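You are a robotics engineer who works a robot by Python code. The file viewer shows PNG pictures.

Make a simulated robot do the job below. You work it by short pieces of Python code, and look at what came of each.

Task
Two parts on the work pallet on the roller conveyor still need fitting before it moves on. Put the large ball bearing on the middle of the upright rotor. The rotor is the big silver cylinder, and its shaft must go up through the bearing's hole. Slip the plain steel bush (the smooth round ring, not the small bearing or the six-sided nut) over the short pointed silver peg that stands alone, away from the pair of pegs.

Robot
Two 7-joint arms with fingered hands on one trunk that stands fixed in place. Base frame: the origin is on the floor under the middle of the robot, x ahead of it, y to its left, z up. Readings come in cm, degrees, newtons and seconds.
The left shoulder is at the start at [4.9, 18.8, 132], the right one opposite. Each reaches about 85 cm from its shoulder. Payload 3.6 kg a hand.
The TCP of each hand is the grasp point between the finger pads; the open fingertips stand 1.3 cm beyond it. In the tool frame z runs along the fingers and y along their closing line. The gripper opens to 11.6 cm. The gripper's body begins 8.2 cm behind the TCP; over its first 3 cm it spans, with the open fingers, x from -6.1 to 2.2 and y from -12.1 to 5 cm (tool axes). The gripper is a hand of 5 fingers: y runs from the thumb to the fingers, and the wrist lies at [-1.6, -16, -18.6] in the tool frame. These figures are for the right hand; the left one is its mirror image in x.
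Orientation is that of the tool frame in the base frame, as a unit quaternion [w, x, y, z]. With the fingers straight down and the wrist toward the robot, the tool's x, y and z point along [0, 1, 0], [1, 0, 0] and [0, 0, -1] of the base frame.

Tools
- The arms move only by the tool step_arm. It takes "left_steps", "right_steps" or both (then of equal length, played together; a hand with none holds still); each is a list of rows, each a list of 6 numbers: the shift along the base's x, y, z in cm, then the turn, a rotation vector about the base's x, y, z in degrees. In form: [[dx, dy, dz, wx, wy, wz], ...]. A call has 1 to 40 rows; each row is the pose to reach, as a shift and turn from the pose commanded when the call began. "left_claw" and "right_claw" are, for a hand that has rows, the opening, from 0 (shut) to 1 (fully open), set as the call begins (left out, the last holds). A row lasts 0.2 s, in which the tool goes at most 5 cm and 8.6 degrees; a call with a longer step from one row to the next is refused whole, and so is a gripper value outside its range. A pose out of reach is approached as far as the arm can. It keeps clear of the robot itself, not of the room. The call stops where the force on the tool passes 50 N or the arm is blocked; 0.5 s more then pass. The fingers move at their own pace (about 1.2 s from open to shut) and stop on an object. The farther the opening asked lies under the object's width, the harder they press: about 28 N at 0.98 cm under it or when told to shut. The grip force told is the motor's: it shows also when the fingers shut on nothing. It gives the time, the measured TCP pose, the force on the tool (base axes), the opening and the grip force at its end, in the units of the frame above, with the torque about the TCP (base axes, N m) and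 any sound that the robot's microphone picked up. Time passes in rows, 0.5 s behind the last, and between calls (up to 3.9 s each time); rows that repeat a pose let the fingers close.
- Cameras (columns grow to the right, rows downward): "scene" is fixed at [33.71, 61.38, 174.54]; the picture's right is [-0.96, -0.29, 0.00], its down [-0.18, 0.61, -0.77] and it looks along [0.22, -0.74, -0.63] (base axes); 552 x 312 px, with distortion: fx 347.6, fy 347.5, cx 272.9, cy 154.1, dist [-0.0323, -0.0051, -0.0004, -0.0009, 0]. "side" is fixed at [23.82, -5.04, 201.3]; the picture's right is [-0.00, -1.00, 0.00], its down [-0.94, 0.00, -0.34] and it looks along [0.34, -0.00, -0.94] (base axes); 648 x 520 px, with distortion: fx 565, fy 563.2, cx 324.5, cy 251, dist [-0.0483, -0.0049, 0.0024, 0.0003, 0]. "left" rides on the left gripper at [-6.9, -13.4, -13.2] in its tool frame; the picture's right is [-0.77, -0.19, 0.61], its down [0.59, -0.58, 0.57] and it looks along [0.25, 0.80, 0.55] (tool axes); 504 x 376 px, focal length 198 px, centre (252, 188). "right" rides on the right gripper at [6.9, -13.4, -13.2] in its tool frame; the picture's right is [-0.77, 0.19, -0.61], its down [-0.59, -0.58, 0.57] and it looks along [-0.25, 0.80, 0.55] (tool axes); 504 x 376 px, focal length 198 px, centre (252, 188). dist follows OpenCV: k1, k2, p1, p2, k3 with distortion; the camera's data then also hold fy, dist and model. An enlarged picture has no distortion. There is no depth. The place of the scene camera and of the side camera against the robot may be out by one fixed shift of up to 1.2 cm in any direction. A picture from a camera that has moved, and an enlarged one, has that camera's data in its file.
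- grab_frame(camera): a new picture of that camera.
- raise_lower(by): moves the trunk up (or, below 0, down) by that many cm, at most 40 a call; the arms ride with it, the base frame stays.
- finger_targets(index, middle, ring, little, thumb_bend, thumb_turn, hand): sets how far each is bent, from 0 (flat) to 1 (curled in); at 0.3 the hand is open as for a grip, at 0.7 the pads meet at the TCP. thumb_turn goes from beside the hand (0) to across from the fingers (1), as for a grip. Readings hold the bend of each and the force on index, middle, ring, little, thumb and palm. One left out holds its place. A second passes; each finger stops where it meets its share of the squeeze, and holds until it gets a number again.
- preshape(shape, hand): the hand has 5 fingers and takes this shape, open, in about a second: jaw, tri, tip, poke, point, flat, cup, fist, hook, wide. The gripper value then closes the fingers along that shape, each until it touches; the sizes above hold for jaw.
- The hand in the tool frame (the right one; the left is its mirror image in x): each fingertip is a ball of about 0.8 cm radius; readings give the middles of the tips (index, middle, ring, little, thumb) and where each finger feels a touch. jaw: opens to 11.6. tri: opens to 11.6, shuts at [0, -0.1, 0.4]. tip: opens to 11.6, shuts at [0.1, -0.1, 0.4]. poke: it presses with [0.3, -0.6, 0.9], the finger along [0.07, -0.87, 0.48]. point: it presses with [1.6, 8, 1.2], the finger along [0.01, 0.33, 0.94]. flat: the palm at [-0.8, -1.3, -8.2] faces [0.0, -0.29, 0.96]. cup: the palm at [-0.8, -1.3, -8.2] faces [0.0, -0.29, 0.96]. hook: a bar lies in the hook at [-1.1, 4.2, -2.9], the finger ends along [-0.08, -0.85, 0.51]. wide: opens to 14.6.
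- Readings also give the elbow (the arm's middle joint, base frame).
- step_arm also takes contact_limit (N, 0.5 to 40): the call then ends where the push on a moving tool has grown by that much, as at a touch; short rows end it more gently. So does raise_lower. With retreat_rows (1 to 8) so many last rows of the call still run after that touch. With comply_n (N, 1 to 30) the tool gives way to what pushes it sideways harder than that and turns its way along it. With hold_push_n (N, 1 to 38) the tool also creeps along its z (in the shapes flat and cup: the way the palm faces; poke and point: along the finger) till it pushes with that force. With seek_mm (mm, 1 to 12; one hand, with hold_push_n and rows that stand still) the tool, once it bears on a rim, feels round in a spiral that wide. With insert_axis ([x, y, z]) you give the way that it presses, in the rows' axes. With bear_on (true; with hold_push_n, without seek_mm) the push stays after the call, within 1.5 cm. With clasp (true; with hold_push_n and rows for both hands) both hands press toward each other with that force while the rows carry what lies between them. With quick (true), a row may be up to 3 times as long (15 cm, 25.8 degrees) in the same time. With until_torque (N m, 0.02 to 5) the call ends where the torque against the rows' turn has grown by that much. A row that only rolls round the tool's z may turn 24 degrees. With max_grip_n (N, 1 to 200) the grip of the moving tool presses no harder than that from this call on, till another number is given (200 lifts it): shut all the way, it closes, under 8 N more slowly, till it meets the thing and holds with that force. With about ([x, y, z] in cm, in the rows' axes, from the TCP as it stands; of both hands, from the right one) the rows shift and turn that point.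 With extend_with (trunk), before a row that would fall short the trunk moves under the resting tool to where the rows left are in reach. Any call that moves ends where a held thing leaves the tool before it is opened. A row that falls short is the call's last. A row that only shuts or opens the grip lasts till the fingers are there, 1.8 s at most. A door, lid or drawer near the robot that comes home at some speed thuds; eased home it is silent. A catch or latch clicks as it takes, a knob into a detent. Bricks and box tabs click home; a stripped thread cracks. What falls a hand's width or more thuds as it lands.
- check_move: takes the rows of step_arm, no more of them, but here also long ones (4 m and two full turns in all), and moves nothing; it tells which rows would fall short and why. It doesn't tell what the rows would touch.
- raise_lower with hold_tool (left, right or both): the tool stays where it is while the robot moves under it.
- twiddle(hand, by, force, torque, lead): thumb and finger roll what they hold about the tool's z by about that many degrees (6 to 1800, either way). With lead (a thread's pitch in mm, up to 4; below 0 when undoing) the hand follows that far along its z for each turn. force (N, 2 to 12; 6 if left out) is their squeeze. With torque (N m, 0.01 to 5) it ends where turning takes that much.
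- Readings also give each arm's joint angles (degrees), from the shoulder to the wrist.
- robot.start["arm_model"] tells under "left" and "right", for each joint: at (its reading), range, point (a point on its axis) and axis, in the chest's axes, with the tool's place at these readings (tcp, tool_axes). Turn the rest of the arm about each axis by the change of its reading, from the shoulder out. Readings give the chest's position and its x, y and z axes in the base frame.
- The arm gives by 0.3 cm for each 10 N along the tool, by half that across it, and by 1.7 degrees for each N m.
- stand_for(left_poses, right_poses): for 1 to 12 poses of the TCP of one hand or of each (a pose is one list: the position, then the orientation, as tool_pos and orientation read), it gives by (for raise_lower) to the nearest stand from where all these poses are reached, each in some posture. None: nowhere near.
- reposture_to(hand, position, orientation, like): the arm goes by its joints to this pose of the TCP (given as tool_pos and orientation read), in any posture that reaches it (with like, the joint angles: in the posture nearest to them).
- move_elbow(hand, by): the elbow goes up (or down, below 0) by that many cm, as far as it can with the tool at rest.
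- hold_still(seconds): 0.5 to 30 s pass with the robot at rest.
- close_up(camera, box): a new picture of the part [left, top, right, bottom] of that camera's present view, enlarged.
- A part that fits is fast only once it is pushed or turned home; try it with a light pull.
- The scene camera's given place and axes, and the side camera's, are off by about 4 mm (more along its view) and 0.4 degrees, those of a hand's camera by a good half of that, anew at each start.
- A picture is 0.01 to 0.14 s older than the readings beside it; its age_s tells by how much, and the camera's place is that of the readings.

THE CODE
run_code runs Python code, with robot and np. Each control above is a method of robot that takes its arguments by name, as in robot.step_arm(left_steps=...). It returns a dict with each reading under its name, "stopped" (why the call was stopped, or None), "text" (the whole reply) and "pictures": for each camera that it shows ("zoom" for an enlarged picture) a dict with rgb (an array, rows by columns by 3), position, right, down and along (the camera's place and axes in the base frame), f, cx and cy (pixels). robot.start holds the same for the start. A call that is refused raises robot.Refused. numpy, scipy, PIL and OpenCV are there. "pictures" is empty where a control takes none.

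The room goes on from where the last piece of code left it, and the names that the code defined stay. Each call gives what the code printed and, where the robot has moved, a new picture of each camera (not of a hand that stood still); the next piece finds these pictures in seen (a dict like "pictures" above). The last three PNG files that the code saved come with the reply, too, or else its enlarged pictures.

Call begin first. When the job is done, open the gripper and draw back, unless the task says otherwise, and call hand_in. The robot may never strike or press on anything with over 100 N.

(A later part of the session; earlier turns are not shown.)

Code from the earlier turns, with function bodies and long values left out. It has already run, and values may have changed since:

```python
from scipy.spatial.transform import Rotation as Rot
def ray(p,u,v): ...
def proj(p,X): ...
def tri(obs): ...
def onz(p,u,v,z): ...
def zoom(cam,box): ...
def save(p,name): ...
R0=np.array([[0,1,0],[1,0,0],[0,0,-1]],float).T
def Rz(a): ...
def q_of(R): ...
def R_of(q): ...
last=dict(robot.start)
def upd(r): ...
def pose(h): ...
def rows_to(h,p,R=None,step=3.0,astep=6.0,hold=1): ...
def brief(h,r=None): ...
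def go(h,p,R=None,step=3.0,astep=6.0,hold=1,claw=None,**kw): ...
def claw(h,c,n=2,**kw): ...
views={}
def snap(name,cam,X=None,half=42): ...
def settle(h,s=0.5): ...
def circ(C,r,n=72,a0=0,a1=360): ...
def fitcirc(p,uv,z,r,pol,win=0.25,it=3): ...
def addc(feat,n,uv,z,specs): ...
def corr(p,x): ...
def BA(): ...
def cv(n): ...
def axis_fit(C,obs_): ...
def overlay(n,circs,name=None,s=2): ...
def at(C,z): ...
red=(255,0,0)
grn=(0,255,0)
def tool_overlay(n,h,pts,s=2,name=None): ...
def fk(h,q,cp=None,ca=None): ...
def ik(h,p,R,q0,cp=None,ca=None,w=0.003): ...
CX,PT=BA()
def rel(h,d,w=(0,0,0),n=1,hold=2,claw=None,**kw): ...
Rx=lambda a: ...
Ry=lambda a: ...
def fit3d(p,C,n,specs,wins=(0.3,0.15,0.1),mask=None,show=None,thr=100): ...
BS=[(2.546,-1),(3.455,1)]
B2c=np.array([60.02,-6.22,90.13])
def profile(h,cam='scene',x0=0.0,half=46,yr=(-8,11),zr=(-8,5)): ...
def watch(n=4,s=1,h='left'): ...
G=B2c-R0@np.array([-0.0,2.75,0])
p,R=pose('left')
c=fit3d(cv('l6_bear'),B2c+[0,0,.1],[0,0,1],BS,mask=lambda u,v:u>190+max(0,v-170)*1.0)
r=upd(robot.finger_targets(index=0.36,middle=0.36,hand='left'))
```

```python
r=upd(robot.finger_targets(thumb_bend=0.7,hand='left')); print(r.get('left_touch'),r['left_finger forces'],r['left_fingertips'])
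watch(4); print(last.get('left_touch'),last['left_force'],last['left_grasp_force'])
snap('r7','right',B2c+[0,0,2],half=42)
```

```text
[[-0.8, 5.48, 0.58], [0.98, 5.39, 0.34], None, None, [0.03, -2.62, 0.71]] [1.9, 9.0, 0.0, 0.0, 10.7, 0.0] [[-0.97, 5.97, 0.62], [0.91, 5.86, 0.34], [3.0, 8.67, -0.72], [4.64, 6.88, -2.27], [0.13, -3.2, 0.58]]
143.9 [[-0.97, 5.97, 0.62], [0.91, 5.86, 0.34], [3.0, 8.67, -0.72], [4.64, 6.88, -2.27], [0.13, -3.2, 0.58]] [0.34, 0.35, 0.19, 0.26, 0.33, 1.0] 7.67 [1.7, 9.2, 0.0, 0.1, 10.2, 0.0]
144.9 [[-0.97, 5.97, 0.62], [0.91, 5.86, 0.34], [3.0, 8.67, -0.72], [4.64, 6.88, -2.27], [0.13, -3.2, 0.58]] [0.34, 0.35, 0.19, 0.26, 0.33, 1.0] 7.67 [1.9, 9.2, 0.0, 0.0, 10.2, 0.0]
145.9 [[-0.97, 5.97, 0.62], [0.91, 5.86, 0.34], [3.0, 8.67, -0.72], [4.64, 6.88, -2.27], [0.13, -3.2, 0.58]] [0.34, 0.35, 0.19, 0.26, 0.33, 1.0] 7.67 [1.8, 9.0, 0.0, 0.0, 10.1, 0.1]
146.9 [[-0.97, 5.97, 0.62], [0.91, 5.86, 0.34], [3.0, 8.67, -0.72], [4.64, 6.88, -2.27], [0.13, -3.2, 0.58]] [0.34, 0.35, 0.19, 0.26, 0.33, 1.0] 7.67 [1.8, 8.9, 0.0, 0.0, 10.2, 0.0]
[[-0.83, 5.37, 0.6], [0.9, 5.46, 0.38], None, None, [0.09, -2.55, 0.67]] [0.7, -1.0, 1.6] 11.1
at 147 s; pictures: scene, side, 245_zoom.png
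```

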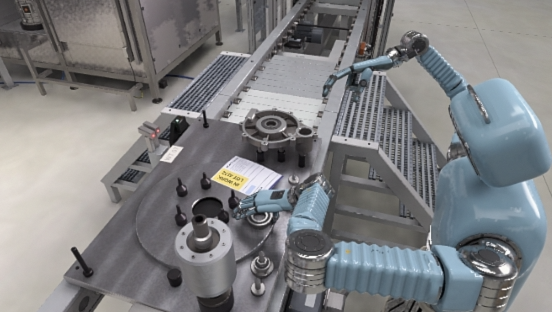

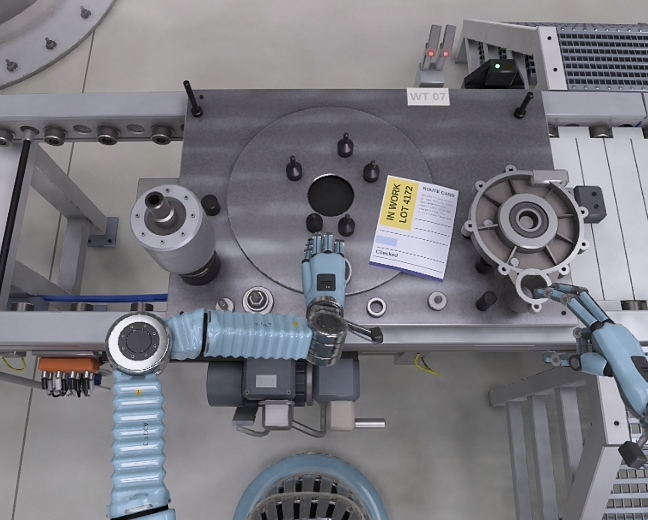

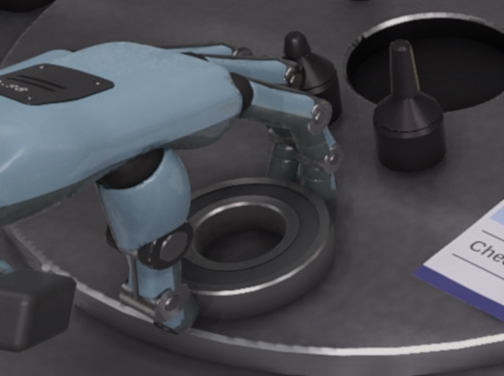

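```python
r=upd(robot.finger_targets(index=0.41,middle=0.38,hand='left')); print(r.get('left_touch'),r['left_finger forces'],r['left_fingertips'])
watch(3); print(last.get('left_touch'),last['left_force'],last['left_grasp_force'])
```

```text
[[-0.84, 5.33, 0.5], [0.78, 5.35, 0.5], None, None, [0.11, -2.64, 0.55]] [1.9, 11.0, 0.1, 0.0, 11.4, 0.0] [[-1.06, 5.91, 0.45], [0.85, 5.83, 0.52], [3.0, 8.67, -0.72], [4.64, 6.88, -2.27], [0.1, -3.15, 0.63]]
149.0 [[-1.06, 5.91, 0.45], [0.85, 5.83, 0.52], [3.0, 8.67, -0.72], [4.64, 6.88, -2.27], [0.1, -3.15, 0.63]] [0.35, 0.36, 0.19, 0.26, 0.33, 1.0] 7.65 [1.9, 11.2, 0.0, 0.0, 11.4, 0.0]
150.0 [[-1.06, 5.91, 0.45], [0.85, 5.83, 0.52], [3.0, 8.67, -0.72], [4.64, 6.88, -2.27], [0.1, -3.15, 0.63]] [0.35, 0.36, 0.19, 0.26, 0.33, 1.0] 7.65 [2.0, 11.0, 0.1, 0.1, 11.5, 0.1]
151.0 [[-1.06, 5.91, 0.45], [0.85, 5.83, 0.52], [3.0, 8.67, -0.72], [4.64, 6.88, -2.27], [0.1, -3.15, 0.63]] [0.35, 0.36, 0.19, 0.26, 0.33, 1.0] 7.65 [2.1, 11.1, 0.0, 0.0, 11.4, 0.0]
[[-0.83, 5.26, 0.5], [0.79, 5.26, 0.43], None, None, [0.1, -2.59, 0.63]] [1.6, 1.0, 1.7] 12.1
at 151 s; pictures: scene, side
```

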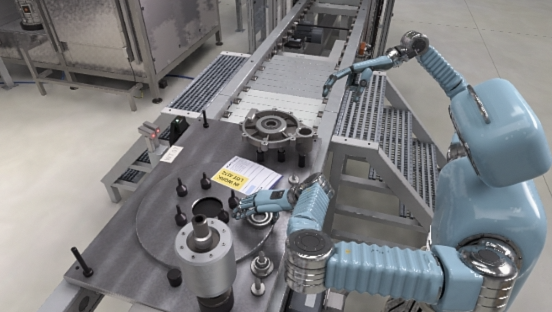

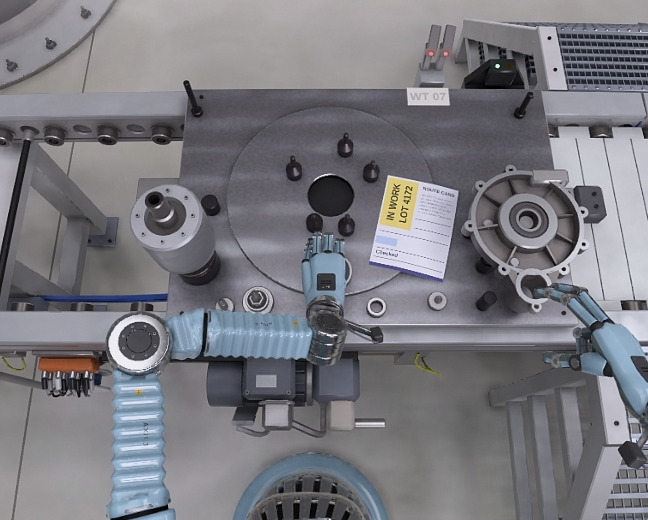

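```python
r=rel('left',[0,0,0.7],n=5,hold=4); print(r.get('left_touch'),r.get('left_mean force'))
watch(3); print(last.get('left_touch'),last['left_mean force'],last['left_grasp_force'])
def held(name,Ct,nt=np.array([0,0,-1.]),show='o1.png',mask=None,wins=(0.35,0.2,0.1)):
    p,R=pose('left'); snap(name,'left',p+R@np.array([0,1.4,-0.3]),half=55)
    C,n,k,e=fit3d(cv(name),p+R@Ct,R@nt,BS,mask=mask,show=show,wins=wins)
    print('centre',np.round(C,2),'normal deg',np.round(np.degrees(n[:2]),1),'tool',np.round(R.T@(C-p),2),np.round(R.T@n,3),k,round(e,3))
    return R.T@(C-p),R.T@n
mk=lambda u,v:u>200+max(0,v-170)*0.55
Ct,nt=held('h1',np.array([0,1.35,-0.3]),mask=mk)
snap('r7','right',B2c+[0,0,2],half=42); save(views['r7'],'o2.png')
```

```text
left t 153.1 pos [57.68 -6.35 90.27] rot [-0.1 -0.1 -0.2] F [0.1, -0.9, -3.3] T [-0.02, 0.04, 0.01] w 7.7 g 12.2 ff [1.4, 10.6, 0.0, 0.0, 11.8, 0.0] stop None
[[-0.79, 5.23, 0.43], [0.8, 5.21, 0.56], None, None, [0.13, -2.76, 0.56]] [-0.22, 0.0, -3.93]
154.1 [[-1.08, 5.78, 0.53], [0.9, 5.69, 0.48], [3.0, 8.67, -0.72], [4.64, 6.88, -2.27], [0.12, -3.37, 0.51]] [0.35, 0.36, 0.19, 0.26, 0.0, 1.0] 7.7 [1.5, 10.6, 0.0, 0.1, 11.8, 0.1]
155.1 [[-1.08, 5.78, 0.53], [0.9, 5.69, 0.48], [3.0, 8.67, -0.72], [4.64, 6.88, -2.27], [0.12, -3.37, 0.51]] [0.35, 0.36, 0.19, 0.26, 0.0, 1.0] 7.7 [1.4, 10.6, 0.0, 0.0, 11.8, 0.0]
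156.1 [[-1.08, 5.78, 0.53], [0.9, 5.69, 0.48], [3.0, 8.67, -0.72], [4.64, 6.88, -2.27], [0.12, -3.37, 0.51]] [0.35, 0.36, 0.19, 0.26, 0.0, 1.0] 7.7 [1.3, 10.6, 0.0, 0.0, 11.8, 0.0]
[[-0.77, 5.21, 0.49], [0.75, 5.27, 0.5], None, None, [0.1, -2.71, 0.57]] [0.29, 0.05, -3.67] 11.2
centre [58.99 -6.42 90.47] normal deg [-0.2 -0.6] tool [-0.06  1.31 -0.22] [-0.012 -0.002 -1.   ] 128 0.007
at 156 s; pictures: scene, left, side, o1.png, o2.png
```

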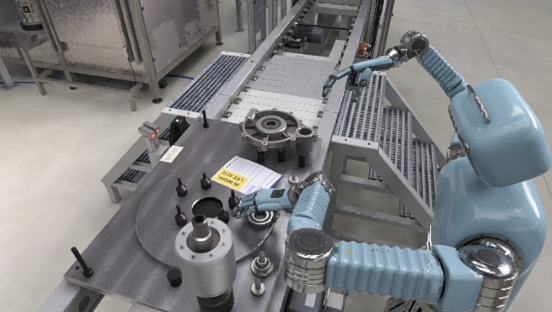

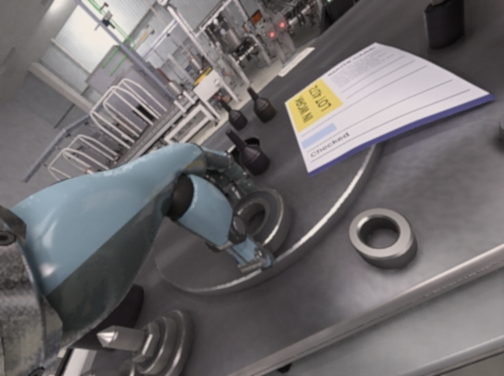

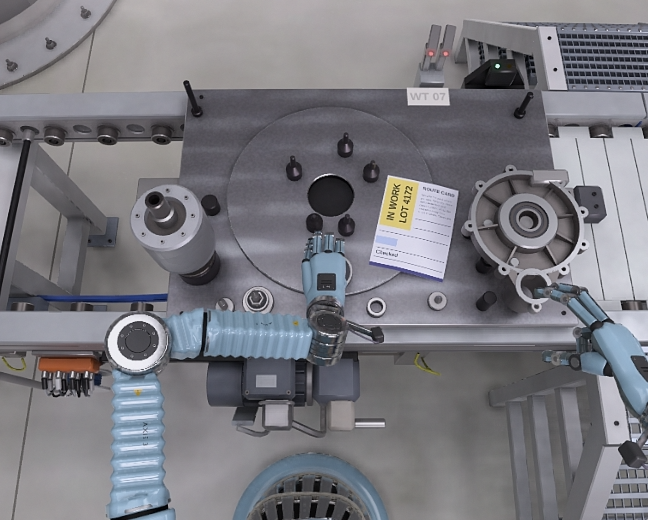

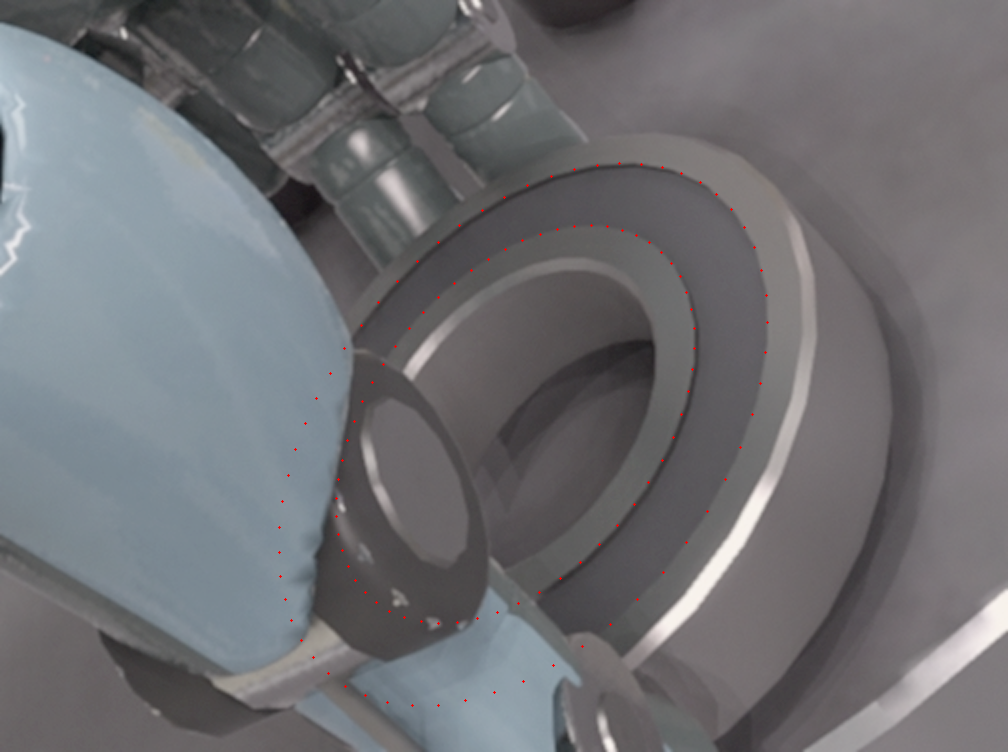

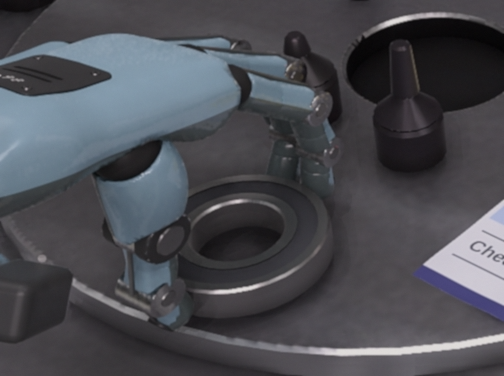

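```python
r=rel('left',[0,0,0.8],n=2,hold=2)
r=upd(robot.step_arm(left_steps=[[0,0,0.7,0,0,0],[0,0,0,0,0,0],[0,0.7,0,0,0,0],[0,0,0,0,0,0],[-0.7,0,0,0,0,0],[0,0,0,0,0,0],[0,0,0,0,0,0]])); brief('left',r)
watch(2,8); print(last.get('left_touch'),last['left_mean force'],last['left_grasp_force'])
Ct,nt=held('h2',Ct,nt,mask=mk,show=None)
for yaw in (-15,-30,-40):
  print(yaw,robot.check_move(left_steps=[rows_to('left',p_,Rz(yaw)@R0)[-1] for p_ in ([57,-4,110],[57,0,124],[60.3,22.9,124],[60.3,22.9,115])])['text'])
```

```text
left t 157.0 pos [57.7  -6.3  91.16] rot [-0.1  0.1 -0.2] F [0.8, -0.6, -4.1] T [-0.02, 0.02, 0.0] w 7.7 g 11.6 ff [1.4, 10.6, 0.0, 0.0, 11.8, 0.0] stop None
left t 158.8 pos [57.58 -6.27 91.4 ] rot [-0.2  0.1 -0.2] F [0.0, 0.3, -4.1] T [0.02, 0.05, -0.02] w 7.7 g 11.7 ff [1.4, 10.4, 0.0, 0.0, 11.7, 0.0] stop None
166.8 [[-1.08, 5.78, 0.53], [0.9, 5.69, 0.48], [3.0, 8.67, -0.72], [4.64, 6.88, -2.27], [0.12, -3.37, 0.51]] [0.35, 0.36, 0.19, 0.26, 0.0, 1.0] 7.7 [1.4, 10.5, 0.0, 0.1, 11.8, 0.0]
174.8 [[-1.08, 5.78, 0.53], [0.9, 5.69, 0.48], [3.0, 8.67, -0.72], [4.64, 6.88, -2.27], [0.12, -3.37, 0.51]] [0.35, 0.36, 0.19, 0.26, 0.0, 1.0] 7.7 [1.4, 10.6, 0.1, 0.1, 11.8, 0.0]
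[[-0.74, 5.25, 0.6], [0.83, 5.23, 0.47], None, None, [0.08, -2.74, 0.57]] [-0.04, -0.08, -3.68] 12.0
centre [58.92 -6.33 91.4 ] normal deg [-0. -1.] tool [-0.05  1.33 -0.01] [-0.019  0.001 -1.   ] 128 0.005
-15 every row is in reach
left fingertips at the last pose, as now bent (base frame): [[65.7, 20.5, 114.4], [66.1, 22.3, 114.4], [69.6, 23.6, 115.6], [68.3, 25.6, 117.2], [57.2, 23.9, 114.3]]
-30 every row is in reach
left fingertips at the last pose, as now bent (base frame): [[64.9, 19.2, 114.4], [65.8, 20.8, 114.4], [69.4, 21.2, 115.6], [68.7, 23.5, 117.2], [57.6, 24.6, 114.3]]
-40 every row is in reach
left fingertips at the last pose, as now bent (base frame): [[64.2, 18.4, 114.4], [65.3, 19.9, 114.4], [69.0, 19.6, 115.6], [68.6, 22.0, 117.2], [57.9, 25.1, 114.3]]
at 175 s; pictures: scene, left, side, 266_zoom.png
```

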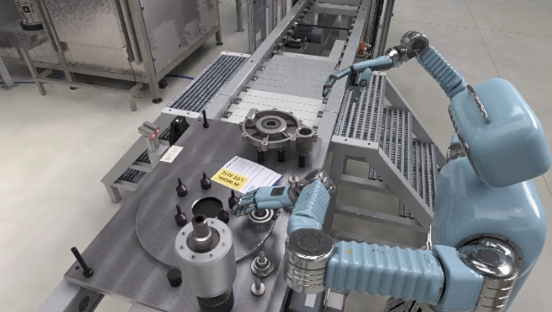

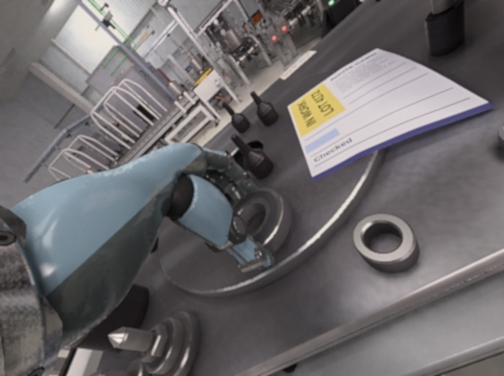

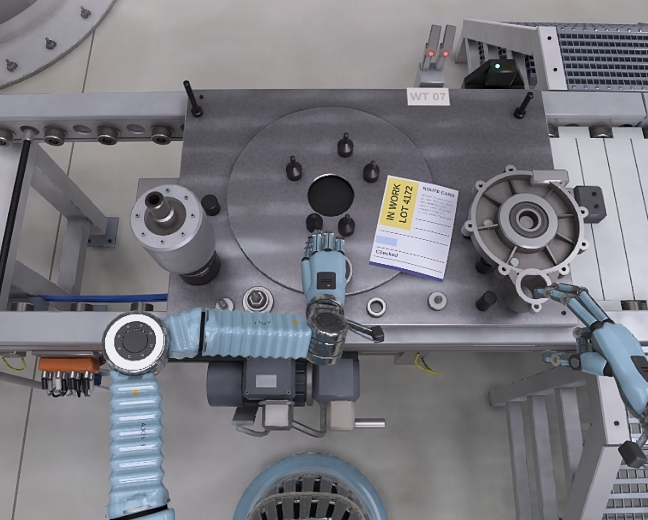

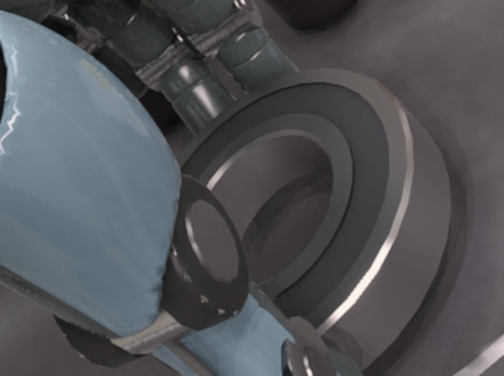

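```python
for k in range(2):
    r=upd(robot.hold_still(seconds=4)); print(r['time_s'],r['left_touch'],r['left_finger forces'])
    Ct,nt=held('h3',Ct,nt,mask=mk,show=None,wins=(0.2,0.1))
```

```text
178.8 [[-0.94, 5.23, 0.48], [0.83, 5.18, 0.56], None, None, [0.08, -2.68, 0.59]] [1.4, 10.5, 0.0, 0.1, 11.9, 0.0]
centre [58.93 -6.33 91.39] normal deg [-0.1 -0.9] tool [-0.05  1.34 -0.  ] [-0.018  0.    -1.   ] 128 0.006
182.8 [[-0.84, 5.21, 0.45], [0.86, 5.26, 0.52], None, None, [0.09, -2.71, 0.53]] [1.5, 10.6, 0.0, 0.1, 11.7, 0.0]
centre [58.91 -6.33 91.41] normal deg [ 0.  -0.9] tool [-0.06  1.32 -0.02] [-0.017  0.002 -1.   ] 126 0.007
at 183 s; pictures: scene, side, 273_zoom.png, 276_zoom.png
```

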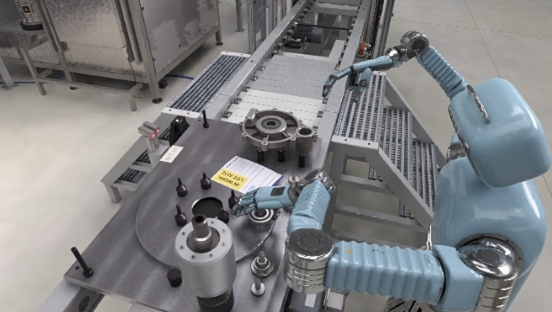

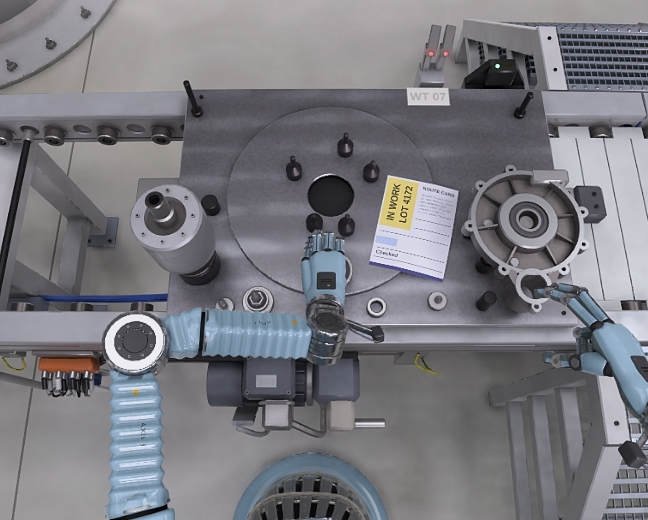

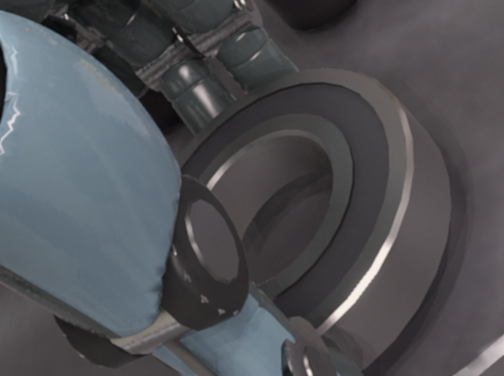

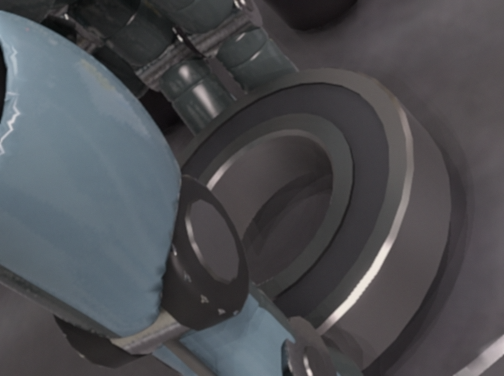

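```python
r=rel('left',[0,0,-1.6],n=14,hold=2,contact_limit=12); print(r.get('left_touch'),r.get('left_mean force'))
r=upd(robot.finger_targets(index=0.7,middle=0.7,thumb_bend=0.85,hand='left')); print(r['text'])
watch(3); print(last.get('left_touch'),last['left_mean force'],last['left_grasp_force'])
```

```text
left t 186.4 pos [57.75 -6.34 89.85] rot [-0.2  0.2 -0.2] F [0.6, -0.5, 2.3] T [-0.01, 0.13, -0.05] w 7.65 g 12.4 ff [2.2, 10.4, 0.0, 0.0, 12.4, 0.0] stop None
[[-0.76, 5.17, 0.35], [0.97, 5.27, 0.35], None, None, [0.09, -2.66, 0.55]] [-0.45, 0.12, 1.33]
time_s: 187.3
left_tool_pos: [57.85, -6.33, 89.95]
left_orientation: [0.0, 0.708, 0.706, -0.002]
left_force: [1.6, -0.8, 2.5]
left_mean force: [1.44, -0.19, 2.96]
left_ft_torque: [0.0, 0.23, -0.05]
left_gripper_width: 7.57
left_grasp_force: 14.7
left_shape: fingers
left_bend: [0.38, 0.38, 0.19, 0.26, 0.2, 1.0]
left_finger forces: [6.0, 9.8, 0.1, 0.1, 13.9, 0.1]
left_fingertips: [[-0.99, 5.37, 0.49], [0.98, 5.38, 0.57], [3.0, 8.67, -0.72], [4.64, 6.88, -2.27], [0.12, -3.53, 0.65]]
left_touch: [[-0.9, 4.93, 0.52], [0.91, 4.96, 0.48], -, -, [0.15, -2.98, 0.67]]
left_joint angles: [92.3, 31.9, -88.3, 102.4, 37.4, -79.1, 101.5]
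left_elbow: [38.95, 23.11, 116.6]
right_tool_pos: [38.08, -37.83, 118.04]
right_orientation: [-0.187, 0.666, 0.7, 0.177]
right_force: [-0.5, -0.5, -0.2]
right_mean force: [0.14, 0.04, -0.21]
right_ft_torque: [0.02, -0.03, -0.02]
right_gripper_width: 7.84
right_grasp_force: 0.1
right_shape: fingers
right_bend: [0.2, 0.2, 0.95, 0.96, 0.73, 0.99]
right_finger forces: [0.0, 0.1, 0.0, 0.1, 0.0, 0.1]
right_fingertips: [[0.97, 8.51, -0.48], [-1.03, 8.94, -0.05], [-2.65, -2.68, -5.11], [-3.73, -2.9, -5.99], [0.51, -0.81, 0.32]]
right_joint angles: [-25.5, 81.0, 71.1, 110.2, 114.1, -76.5, 24.3]
right_elbow: [0.58, -50.16, 114.67]
trunk travel left (down, up): [-35.1, 41.1]
chest position: [3.59, -0.05, 115.77]
chest axes: [[0.9934, 0.0, -0.1151], [0.0, 1.0, 0.0004], [0.1151, -0.0004, 0.9934]]
188.3 [[-0.99, 5.37, 0.49], [0.91, 5.37, 0.45], [3.0, 8.67, -0.72], [4.64, 6.88, -2.27], [0.12, -3.53, 0.65]] [0.38, 0.38, 0.19, 0.26, 0.2, 1.0] 7.57 [6.1, 10.1, 0.0, 0.0, 13.9, 0.0]
189.3 [[-0.99, 5.37, 0.49], [0.91, 5.37, 0.45], [3.0, 8.67, -0.72], [4.64, 6.88, -2.27], [0.12, -3.53, 0.65]] [0.38, 0.38, 0.19, 0.26, 0.2, 1.0] 7.57 [6.0, 10.1, 0.0, 0.1, 14.0, 0.0]
190.3 [[-0.99, 5.37, 0.49], [0.91, 5.37, 0.45], [3.0, 8.67, -0.72], [4.64, 6.88, -2.27], [0.12, -3.53, 0.65]] [0.38, 0.38, 0.19, 0.26, 0.2, 1.0] 7.57 [6.1, 10.1, 0.0, 0.0, 14.1, 0.1]
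[[-0.9, 4.9, 0.52], [0.85, 4.88, 0.53], None, None, [0.06, -3.04, 0.71]] [1.78, 0.2, 3.16] 15.0
at 190 s; pictures: scene, left, side
```

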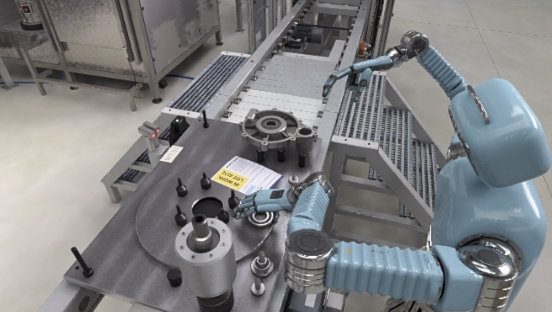

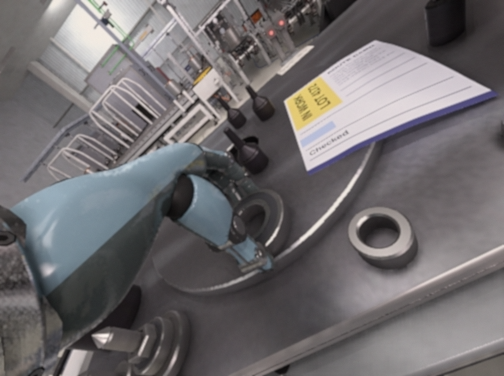

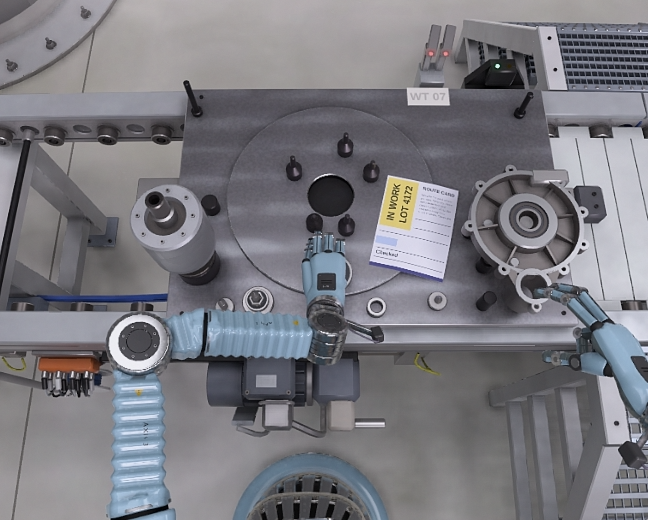

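```python
def smooth(h,d,w=(0,0,0),n=10,hold=2,**kw):
    v=np.r_[d,w].astype(float); s=[(1-np.cos(np.pi*(i+1)/n))/2 for i in range(n)]
    rows=[list(map(float,v*k)) for k in s]; rows+=[rows[-1]]*hold
    r=upd(robot.step_arm(**{h+'_steps':rows},**kw)); brief(h,r); return r
r=smooth('left',[0,0,1.5],n=10,hold=4); print(r.get('left_touch'),r.get('left_mean force'),r['left_fingertips'])
Ct,nt=held('h4',np.array([0,0.95,-0.15]),mask=mk,show='o1.png')
for k in range(2):
    r=upd(robot.step_arm(left_steps=[[0,0,0.7,0,0,0],[0,0,0,0,0,0],[0,0.7,0,0,0,0],[0,0,0,0,0,0],[-0.7,0,0,0,0,0],[0,0,0,0,0,0],[0,0,0,0,0,0]])); brief('left',r)
    print(r.get('left_touch'),r['left_fingertips'])
    Ct,nt=held('h4',Ct,nt,mask=mk,show=None)
```

```text
left t 193.3 pos [57.68 -6.25 91.19] rot [-0.1 -0.1 -0.2] F [-0.1, -0.4, -4.1] T [0.0, 0.01, 0.01] w 7.58 g 14.6 ff [5.4, 9.5, 0.1, 0.0, 14.4, 0.1] stop None
[[-0.9, 4.92, 0.48], [0.93, 4.93, 0.52], None, None, [0.05, -3.04, 0.76]] [-0.29, -0.06, -3.68] [[-0.99, 5.37, 0.49], [0.91, 5.37, 0.45], [3.0, 8.67, -0.72], [4.64, 6.88, -2.27], [0.12, -3.53, 0.65]]
centre [58.73 -6.16 91.42] normal deg [-1.3  0.2] tool [ 0.09  1.05 -0.23] [ 0.002 -0.021 -1.   ] 110 0.005
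left t 195.1 pos [57.63 -6.27 91.24] rot [-0.1 -0.1 -0.2] F [0.1, 0.6, -4.3] T [-0.02, 0.04, 0.0] w 7.58 g 14.8 ff [5.3, 9.5, 0.1, 0.0, 14.4, 0.0] stop None
[[-0.96, 4.81, 0.48], [0.77, 4.9, 0.4], None, None, [0.07, -3.01, 0.64]] [[-0.99, 5.37, 0.49], [0.91, 5.37, 0.45], [3.0, 8.67, -0.72], [4.64, 6.88, -2.27], [0.12, -3.53, 0.65]]
centre [58.69 -6.29 91.34] normal deg [-1.1  0.2] tool [-0.02  1.06 -0.09] [ 0.002 -0.018 -1.   ] 112 0.006
left t 196.9 pos [57.61 -6.22 91.29] rot [-0.1 -0.1 -0.2] F [-0.5, -0.7, -3.0] T [0.01, 0.04, -0.03] w 7.58 g 14.6 ff [5.3, 9.4, 0.1, 0.0, 14.5, 0.0] stop None
[[-0.94, 4.82, 0.6], [0.76, 4.85, 0.48], None, None, [0.06, -3.0, 0.66]] [[-0.99, 5.37, 0.49], [0.91, 5.37, 0.45], [3.0, 8.67, -0.72], [4.64, 6.88, -2.27], [0.12, -3.53, 0.65]]
centre [58.6  -6.26 91.3 ] normal deg [-1.   0.3] tool [-0.04  0.99 -0.01] [ 0.004 -0.016 -1.   ] 110 0.005
at 197 s; pictures: scene, left, side, o1.png
```

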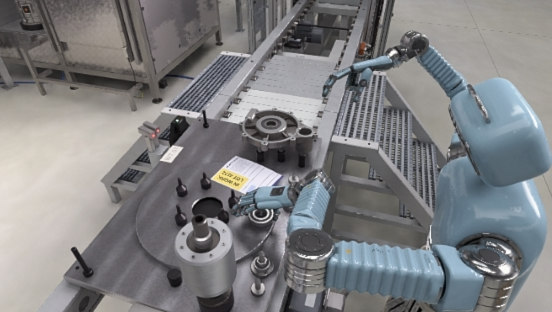

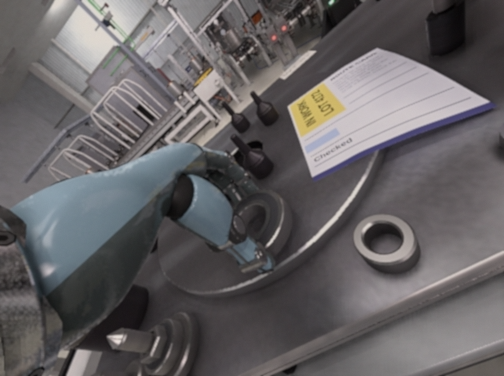

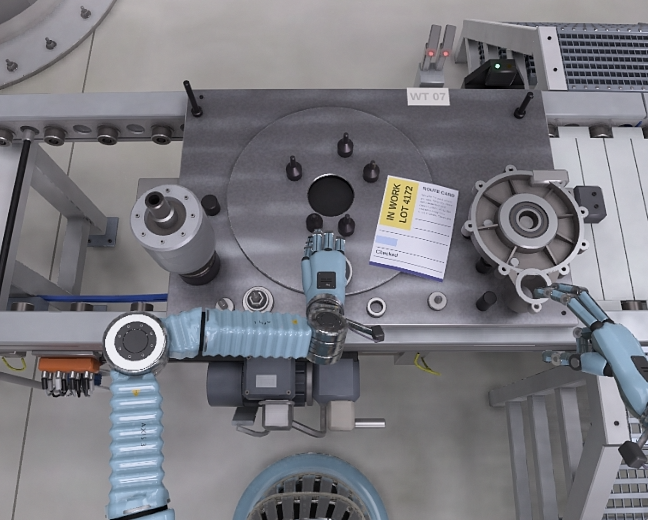

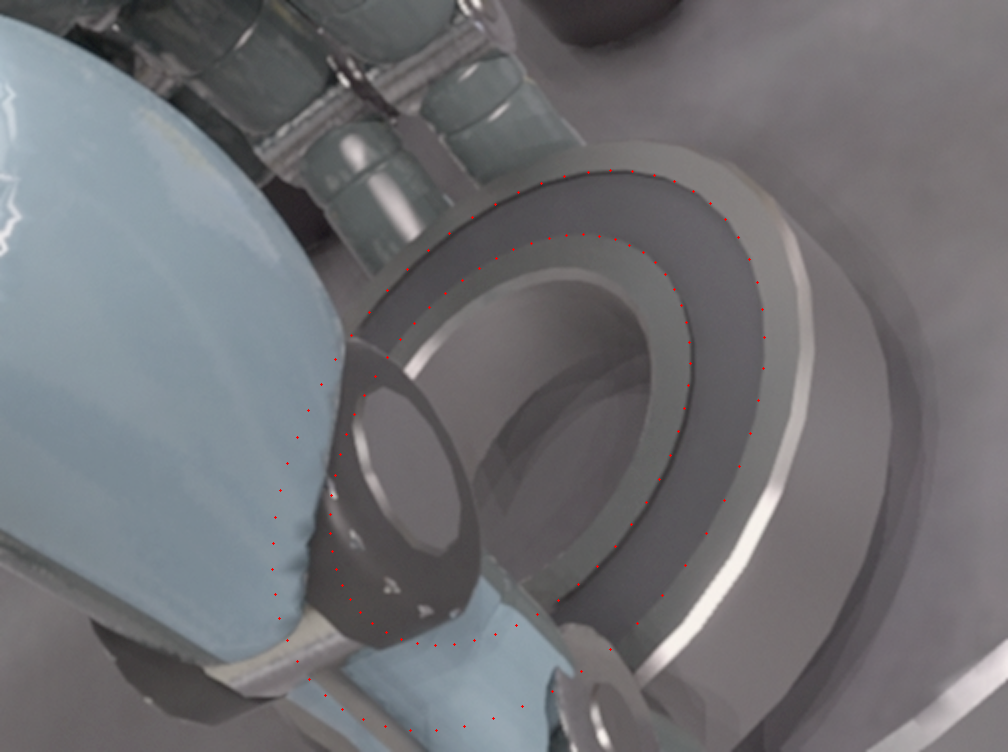

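```python
def camM(p): return np.stack([p['right'],p['down'],p['along']],1)
# nominal camera->tool from a settled view
vv=views['l3_bear']; p_,R_=vv['pose']
MT={'left':(R_.T@camM(vv),R_.T@(vv['position']-p_))}
vv=views['r3_bear']; p_,R_=vv['pose']
MT['right']=(R_.T@camM(vv),R_.T@(vv['position']-p_))
print(MT)
def toolpose_of(v):
    M,t=MT[v['cam']]; R=camM(v)@M.T; return v['position']-R@t,R
def fit_held(name,Ct,nt,mask,wins=(0.3,0.15,0.1),show=None):
    p,R=toolpose_of(views[name])
    C,n,k,e=fit3d(cv(name),p+R@Ct,R@nt,BS,mask=mask,show=show,wins=wins)
    print(name,'tcp',np.round(p,2),'centre',np.round(C,2),'normal deg',np.round(np.degrees(n[:2]),1),'tool',np.round(R.T@(C-p),2),np.round(R.T@n,3),k,round(e,3))
    return R.T@(C-p),R.T@n
for n in ('h1','h2','h3'): fit_held(n,np.array([-0.05,1.32,-0.1]),np.array([0,0,-1.]),mk)
Ct,nt=fit_held('h4',Ct,nt,mk)
def held(name,Ct,nt,show=None,mask=None):
    p,R=pose('left'); snap(name,'left',p+R@np.array([0,1.4,-0.3]),half=55)
    return fit_held(name,Ct,nt,mask or mk,show=show)
for k in range(3):
    r=upd(robot.step_arm(left_steps=[[0,0,0.7,0,0,0],[0,0,0,0,0,0],[0,0.7,0,0,0,0],[0,0,0,0,0,0],[-0.7,0,0,0,0,0],[0,0,0,0,0,0],[0,0,0,0,0,0]])); brief('left',r)
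    Ct,nt=held('h5',Ct,nt)
```

```text
{'left': (array([[-0.76778665,  0.59117347,  0.24710469],
       [-0.18815524, -0.57679063,  0.79497882],
       [ 0.61244513,  0.56386719,  0.55409825]]), array([ -6.89834199, -13.52203549, -13.09833707])), 'right': (array([[-0.769573  , -0.58962494, -0.24494798],
       [ 0.18972987, -0.57749508,  0.79404563],
       [-0.60968234,  0.56465009,  0.55630426]]), array([  6.85466586, -13.26957431, -13.36476538]))}
h1 tcp [57.76 -6.42 90.32] centre [58.99 -6.42 90.47] normal deg [-0.2 -0.6] tool [ 0.    1.22 -0.15] [-0.016 -0.001 -1.   ] 128 0.007
h2 tcp [57.74 -6.31 91.22] centre [58.88 -6.34 91.44] normal deg [ 0.  -0.9] tool [-0.02  1.14 -0.21] [-0.02   0.003 -1.   ] 129 0.005
h3 tcp [57.74 -6.32 91.22] centre [58.89 -6.34 91.43] normal deg [-0.  -0.9] tool [-0.02  1.15 -0.2 ] [-0.02   0.002 -1.   ] 124 0.006
h4 tcp [57.77 -6.29 91.14] centre [58.61 -6.26 91.29] normal deg [-1.   0.3] tool [ 0.03  0.84 -0.16] [-0.001 -0.018 -1.   ] 110 0.005
left t 198.8 pos [57.74 -6.08 91.18] rot [-0.2 -0.1 -0.2] F [0.2, 0.2, -3.5] T [0.01, 0.04, -0.02] w 7.58 g 15.2 ff [5.4, 9.5, 0.0, 0.1, 14.5, 0.0] stop None
h5 tcp [57.72 -6.23 91.18] centre [58.6  -6.19 91.3 ] normal deg [-1.2  0.3] tool [ 0.04  0.87 -0.12] [-0.   -0.02 -1.  ] 115 0.006
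left t 200.5 pos [57.74 -6.22 91.24] rot [-0.1  0.1 -0.2] F [0.4, -0.4, -3.8] T [-0.01, 0.01, -0.02] w 7.58 g 14.9 ff [5.3, 9.5, 0.0, 0.1, 14.4, 0.0] stop None
h5 tcp [57.75 -6.25 91.18] centre [58.61 -6.21 91.31] normal deg [-1.2  0.2] tool [ 0.04  0.86 -0.13] [-0.002 -0.02  -1.   ] 119 0.007
left t 202.4 pos [57.68 -6.19 91.07] rot [-0.1 -0.1 -0.2] F [0.5, -0.1, -3.3] T [-0.01, 0.05, 0.02] w 7.58 g 14.3 ff [5.3, 9.4, 0.0, 0.0, 14.4, 0.0] stop None
h5 tcp [57.86 -6.23 91.14] centre [58.71 -6.19 91.27] normal deg [-1.3  0.5] tool [ 0.03  0.85 -0.13] [ 0.004 -0.021 -1.   ] 110 0.005
at 202 s; pictures: scene, side, 296_zoom.png, 299_zoom.png, 302_zoom.png
```

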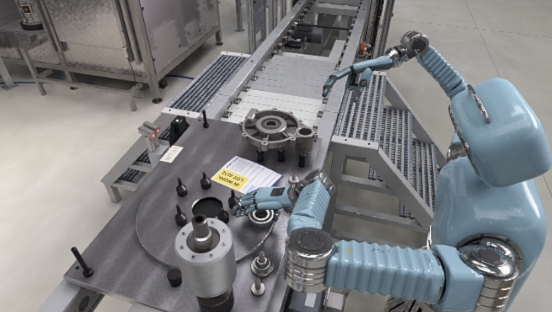

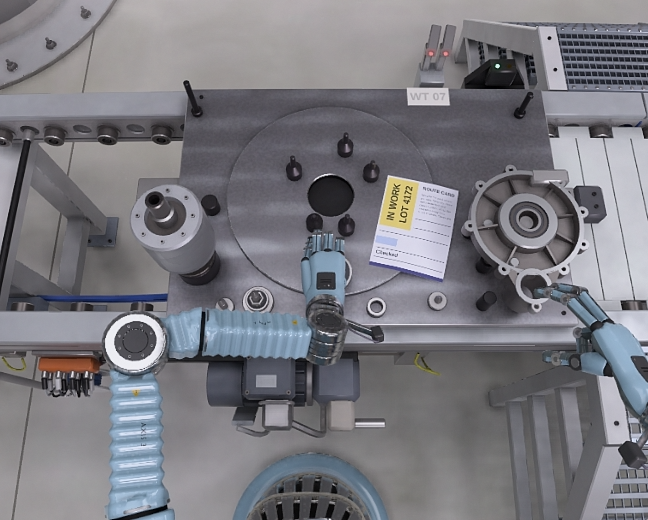

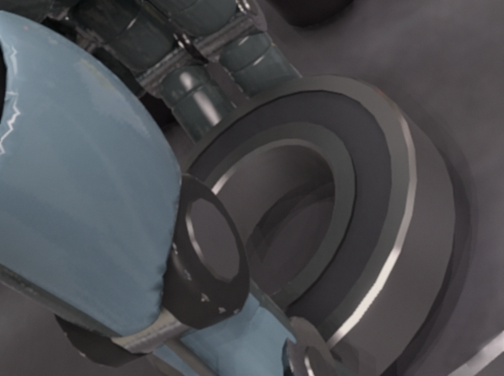

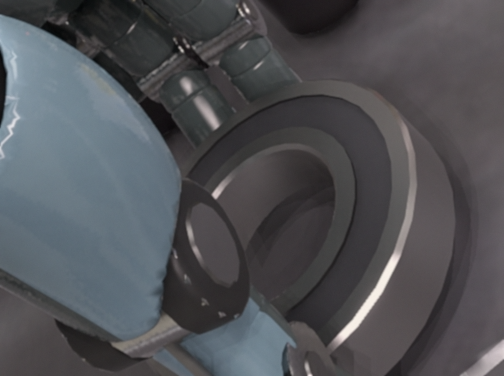

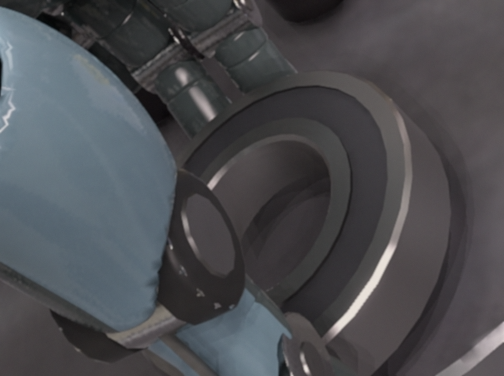

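```python
r=smooth('left',[-1,0,9],[0,0,-10],n=14,hold=1)
r=upd(robot.raise_lower(by=12)); brief('left',r); print(r['left_joint angles'],r['left_elbow'],r['right_tool_pos'])
Ct,nt=held('h6',Ct,nt)
```

```text
left t 205.8 pos [ 56.68  -6.28 100.28] rot [  0.2  -0.2 -10. ] F [-0.5, 0.9, -3.5] T [0.01, 0.02, -0.02] w 7.58 g 15.4 ff [5.3, 9.5, 0.0, 0.0, 14.4, 0.1] stop None
left t 207.8 pos [ 56.68  -6.28 111.93] rot [ -0.1  -0.1 -10. ] F [-0.3, 0.4, -4.2] T [0.02, 0.02, -0.02] w 7.58 g 14.8 ff [5.2, 9.5, 0.0, 0.0, 14.4, 0.1] stop None
[73.5, 29.8, -53.1, 104.4, 34.4, -90.3, 65.9] [35.45, 25.67, 122.1] [38.01, -37.88, 129.86]
h6 tcp [ 56.91  -6.39 112.04] centre [ 57.81  -6.51 112.12] normal deg [-1.5  0.4] tool [ 0.04  0.9  -0.07] [ 0.    -0.023 -1.   ] 107 0.006
at 208 s; pictures: scene, right, left, side, 307_zoom.png
```

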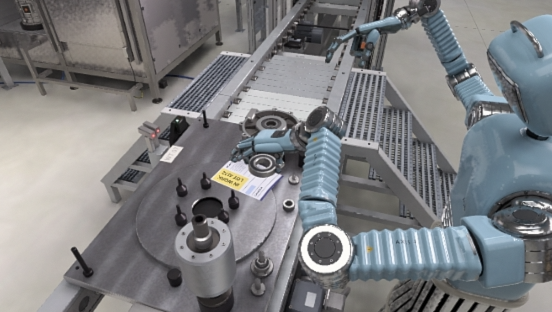

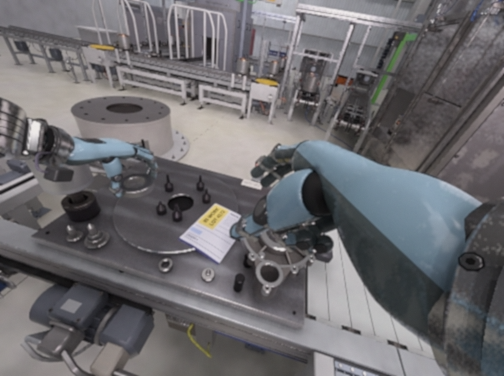

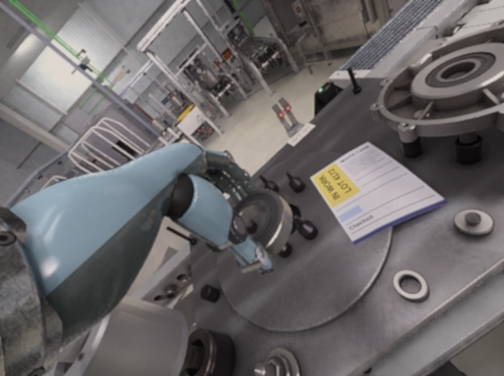

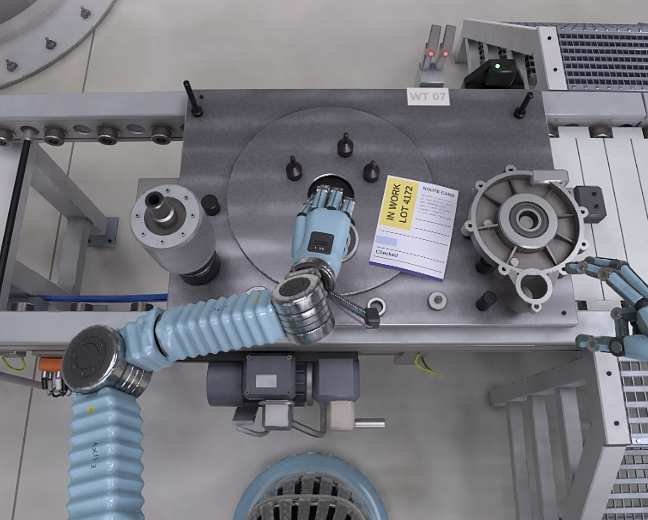

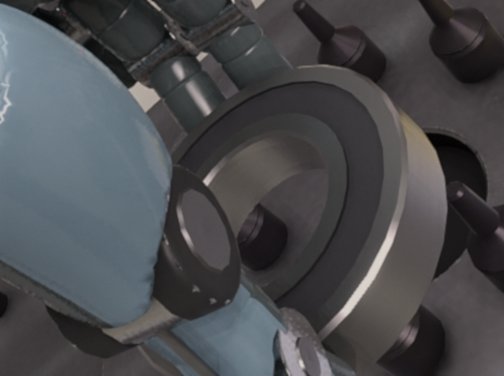

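```python
def smooth_to(h,p,R,n=15,hold=2,**kw):
    p0,Rc=pose(h); return smooth(h,np.array(p)-p0,Rot.from_matrix(R@Rc.T).as_rotvec(degrees=True),n,hold,**kw)
Rb=Rz(-20)@Ry(1.2)@R0
r=smooth_to('left',[58,0,126],Rb,n=18,hold=1)
Ct,nt=held('h6',Ct,nt)
assert abs(Ct[2])<0.25
SH=PT['shaft']; T=at(SH,126)-Rb@np.array([Ct[0],Ct[1],0])
r=smooth_to('left',T,Rb,n=22,hold=4); print(r['left_joint angles'],r['left_elbow'])
Ct,nt=held('h7',Ct,nt,show='o1.png')
snap('h7s','left',SH+[0,0,-3],half=55); overlay('h7s',[(SH,0.887,red),(at(SH,113.37),3.585,red),(at(SH,115.08),1.9,grn)],'o2.png')
```

```text
left t 211.9 pos [5.7970e+01 2.0000e-02 1.2628e+02] rot [  0.2   1.1 -19.9] F [0.5, -1.0, -3.4] T [0.01, 0.0, 0.01] w 7.58 g 15.1 ff [5.2, 9.6, 0.0, 0.0, 14.2, 0.1] stop None
h6 tcp [ 5.825e+01 -7.000e-02  1.262e+02] centre [ 58.98  -0.33 126.37] normal deg [ 0.1 -0. ] tool [-0.    0.77 -0.18] [-0.003 -0.015 -1.   ] 100 0.005
left t 217.3 pos [ 60.85  22.66 126.08] rot [  0.1   1.2 -20.1] F [0.4, -0.4, -4.8] T [-0.03, -0.01, 0.01] w 7.58 g 14.2 ff [5.2, 9.5, 0.0, 0.1, 14.3, 0.1] stop None
[66.8, 64.7, -24.5, 92.1, 73.8, -80.1, 15.1] [26.33, 42.11, 128.43]
h7 tcp [ 60.93  22.51 126.01] centre [ 61.71  22.24 126.13] normal deg [ 0.  -0.2] tool [ 0.01  0.82 -0.14] [-0.005 -0.019 -1.   ] 97 0.006
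at 217 s; pictures: scene, left, side, o1.png, o2.png
```

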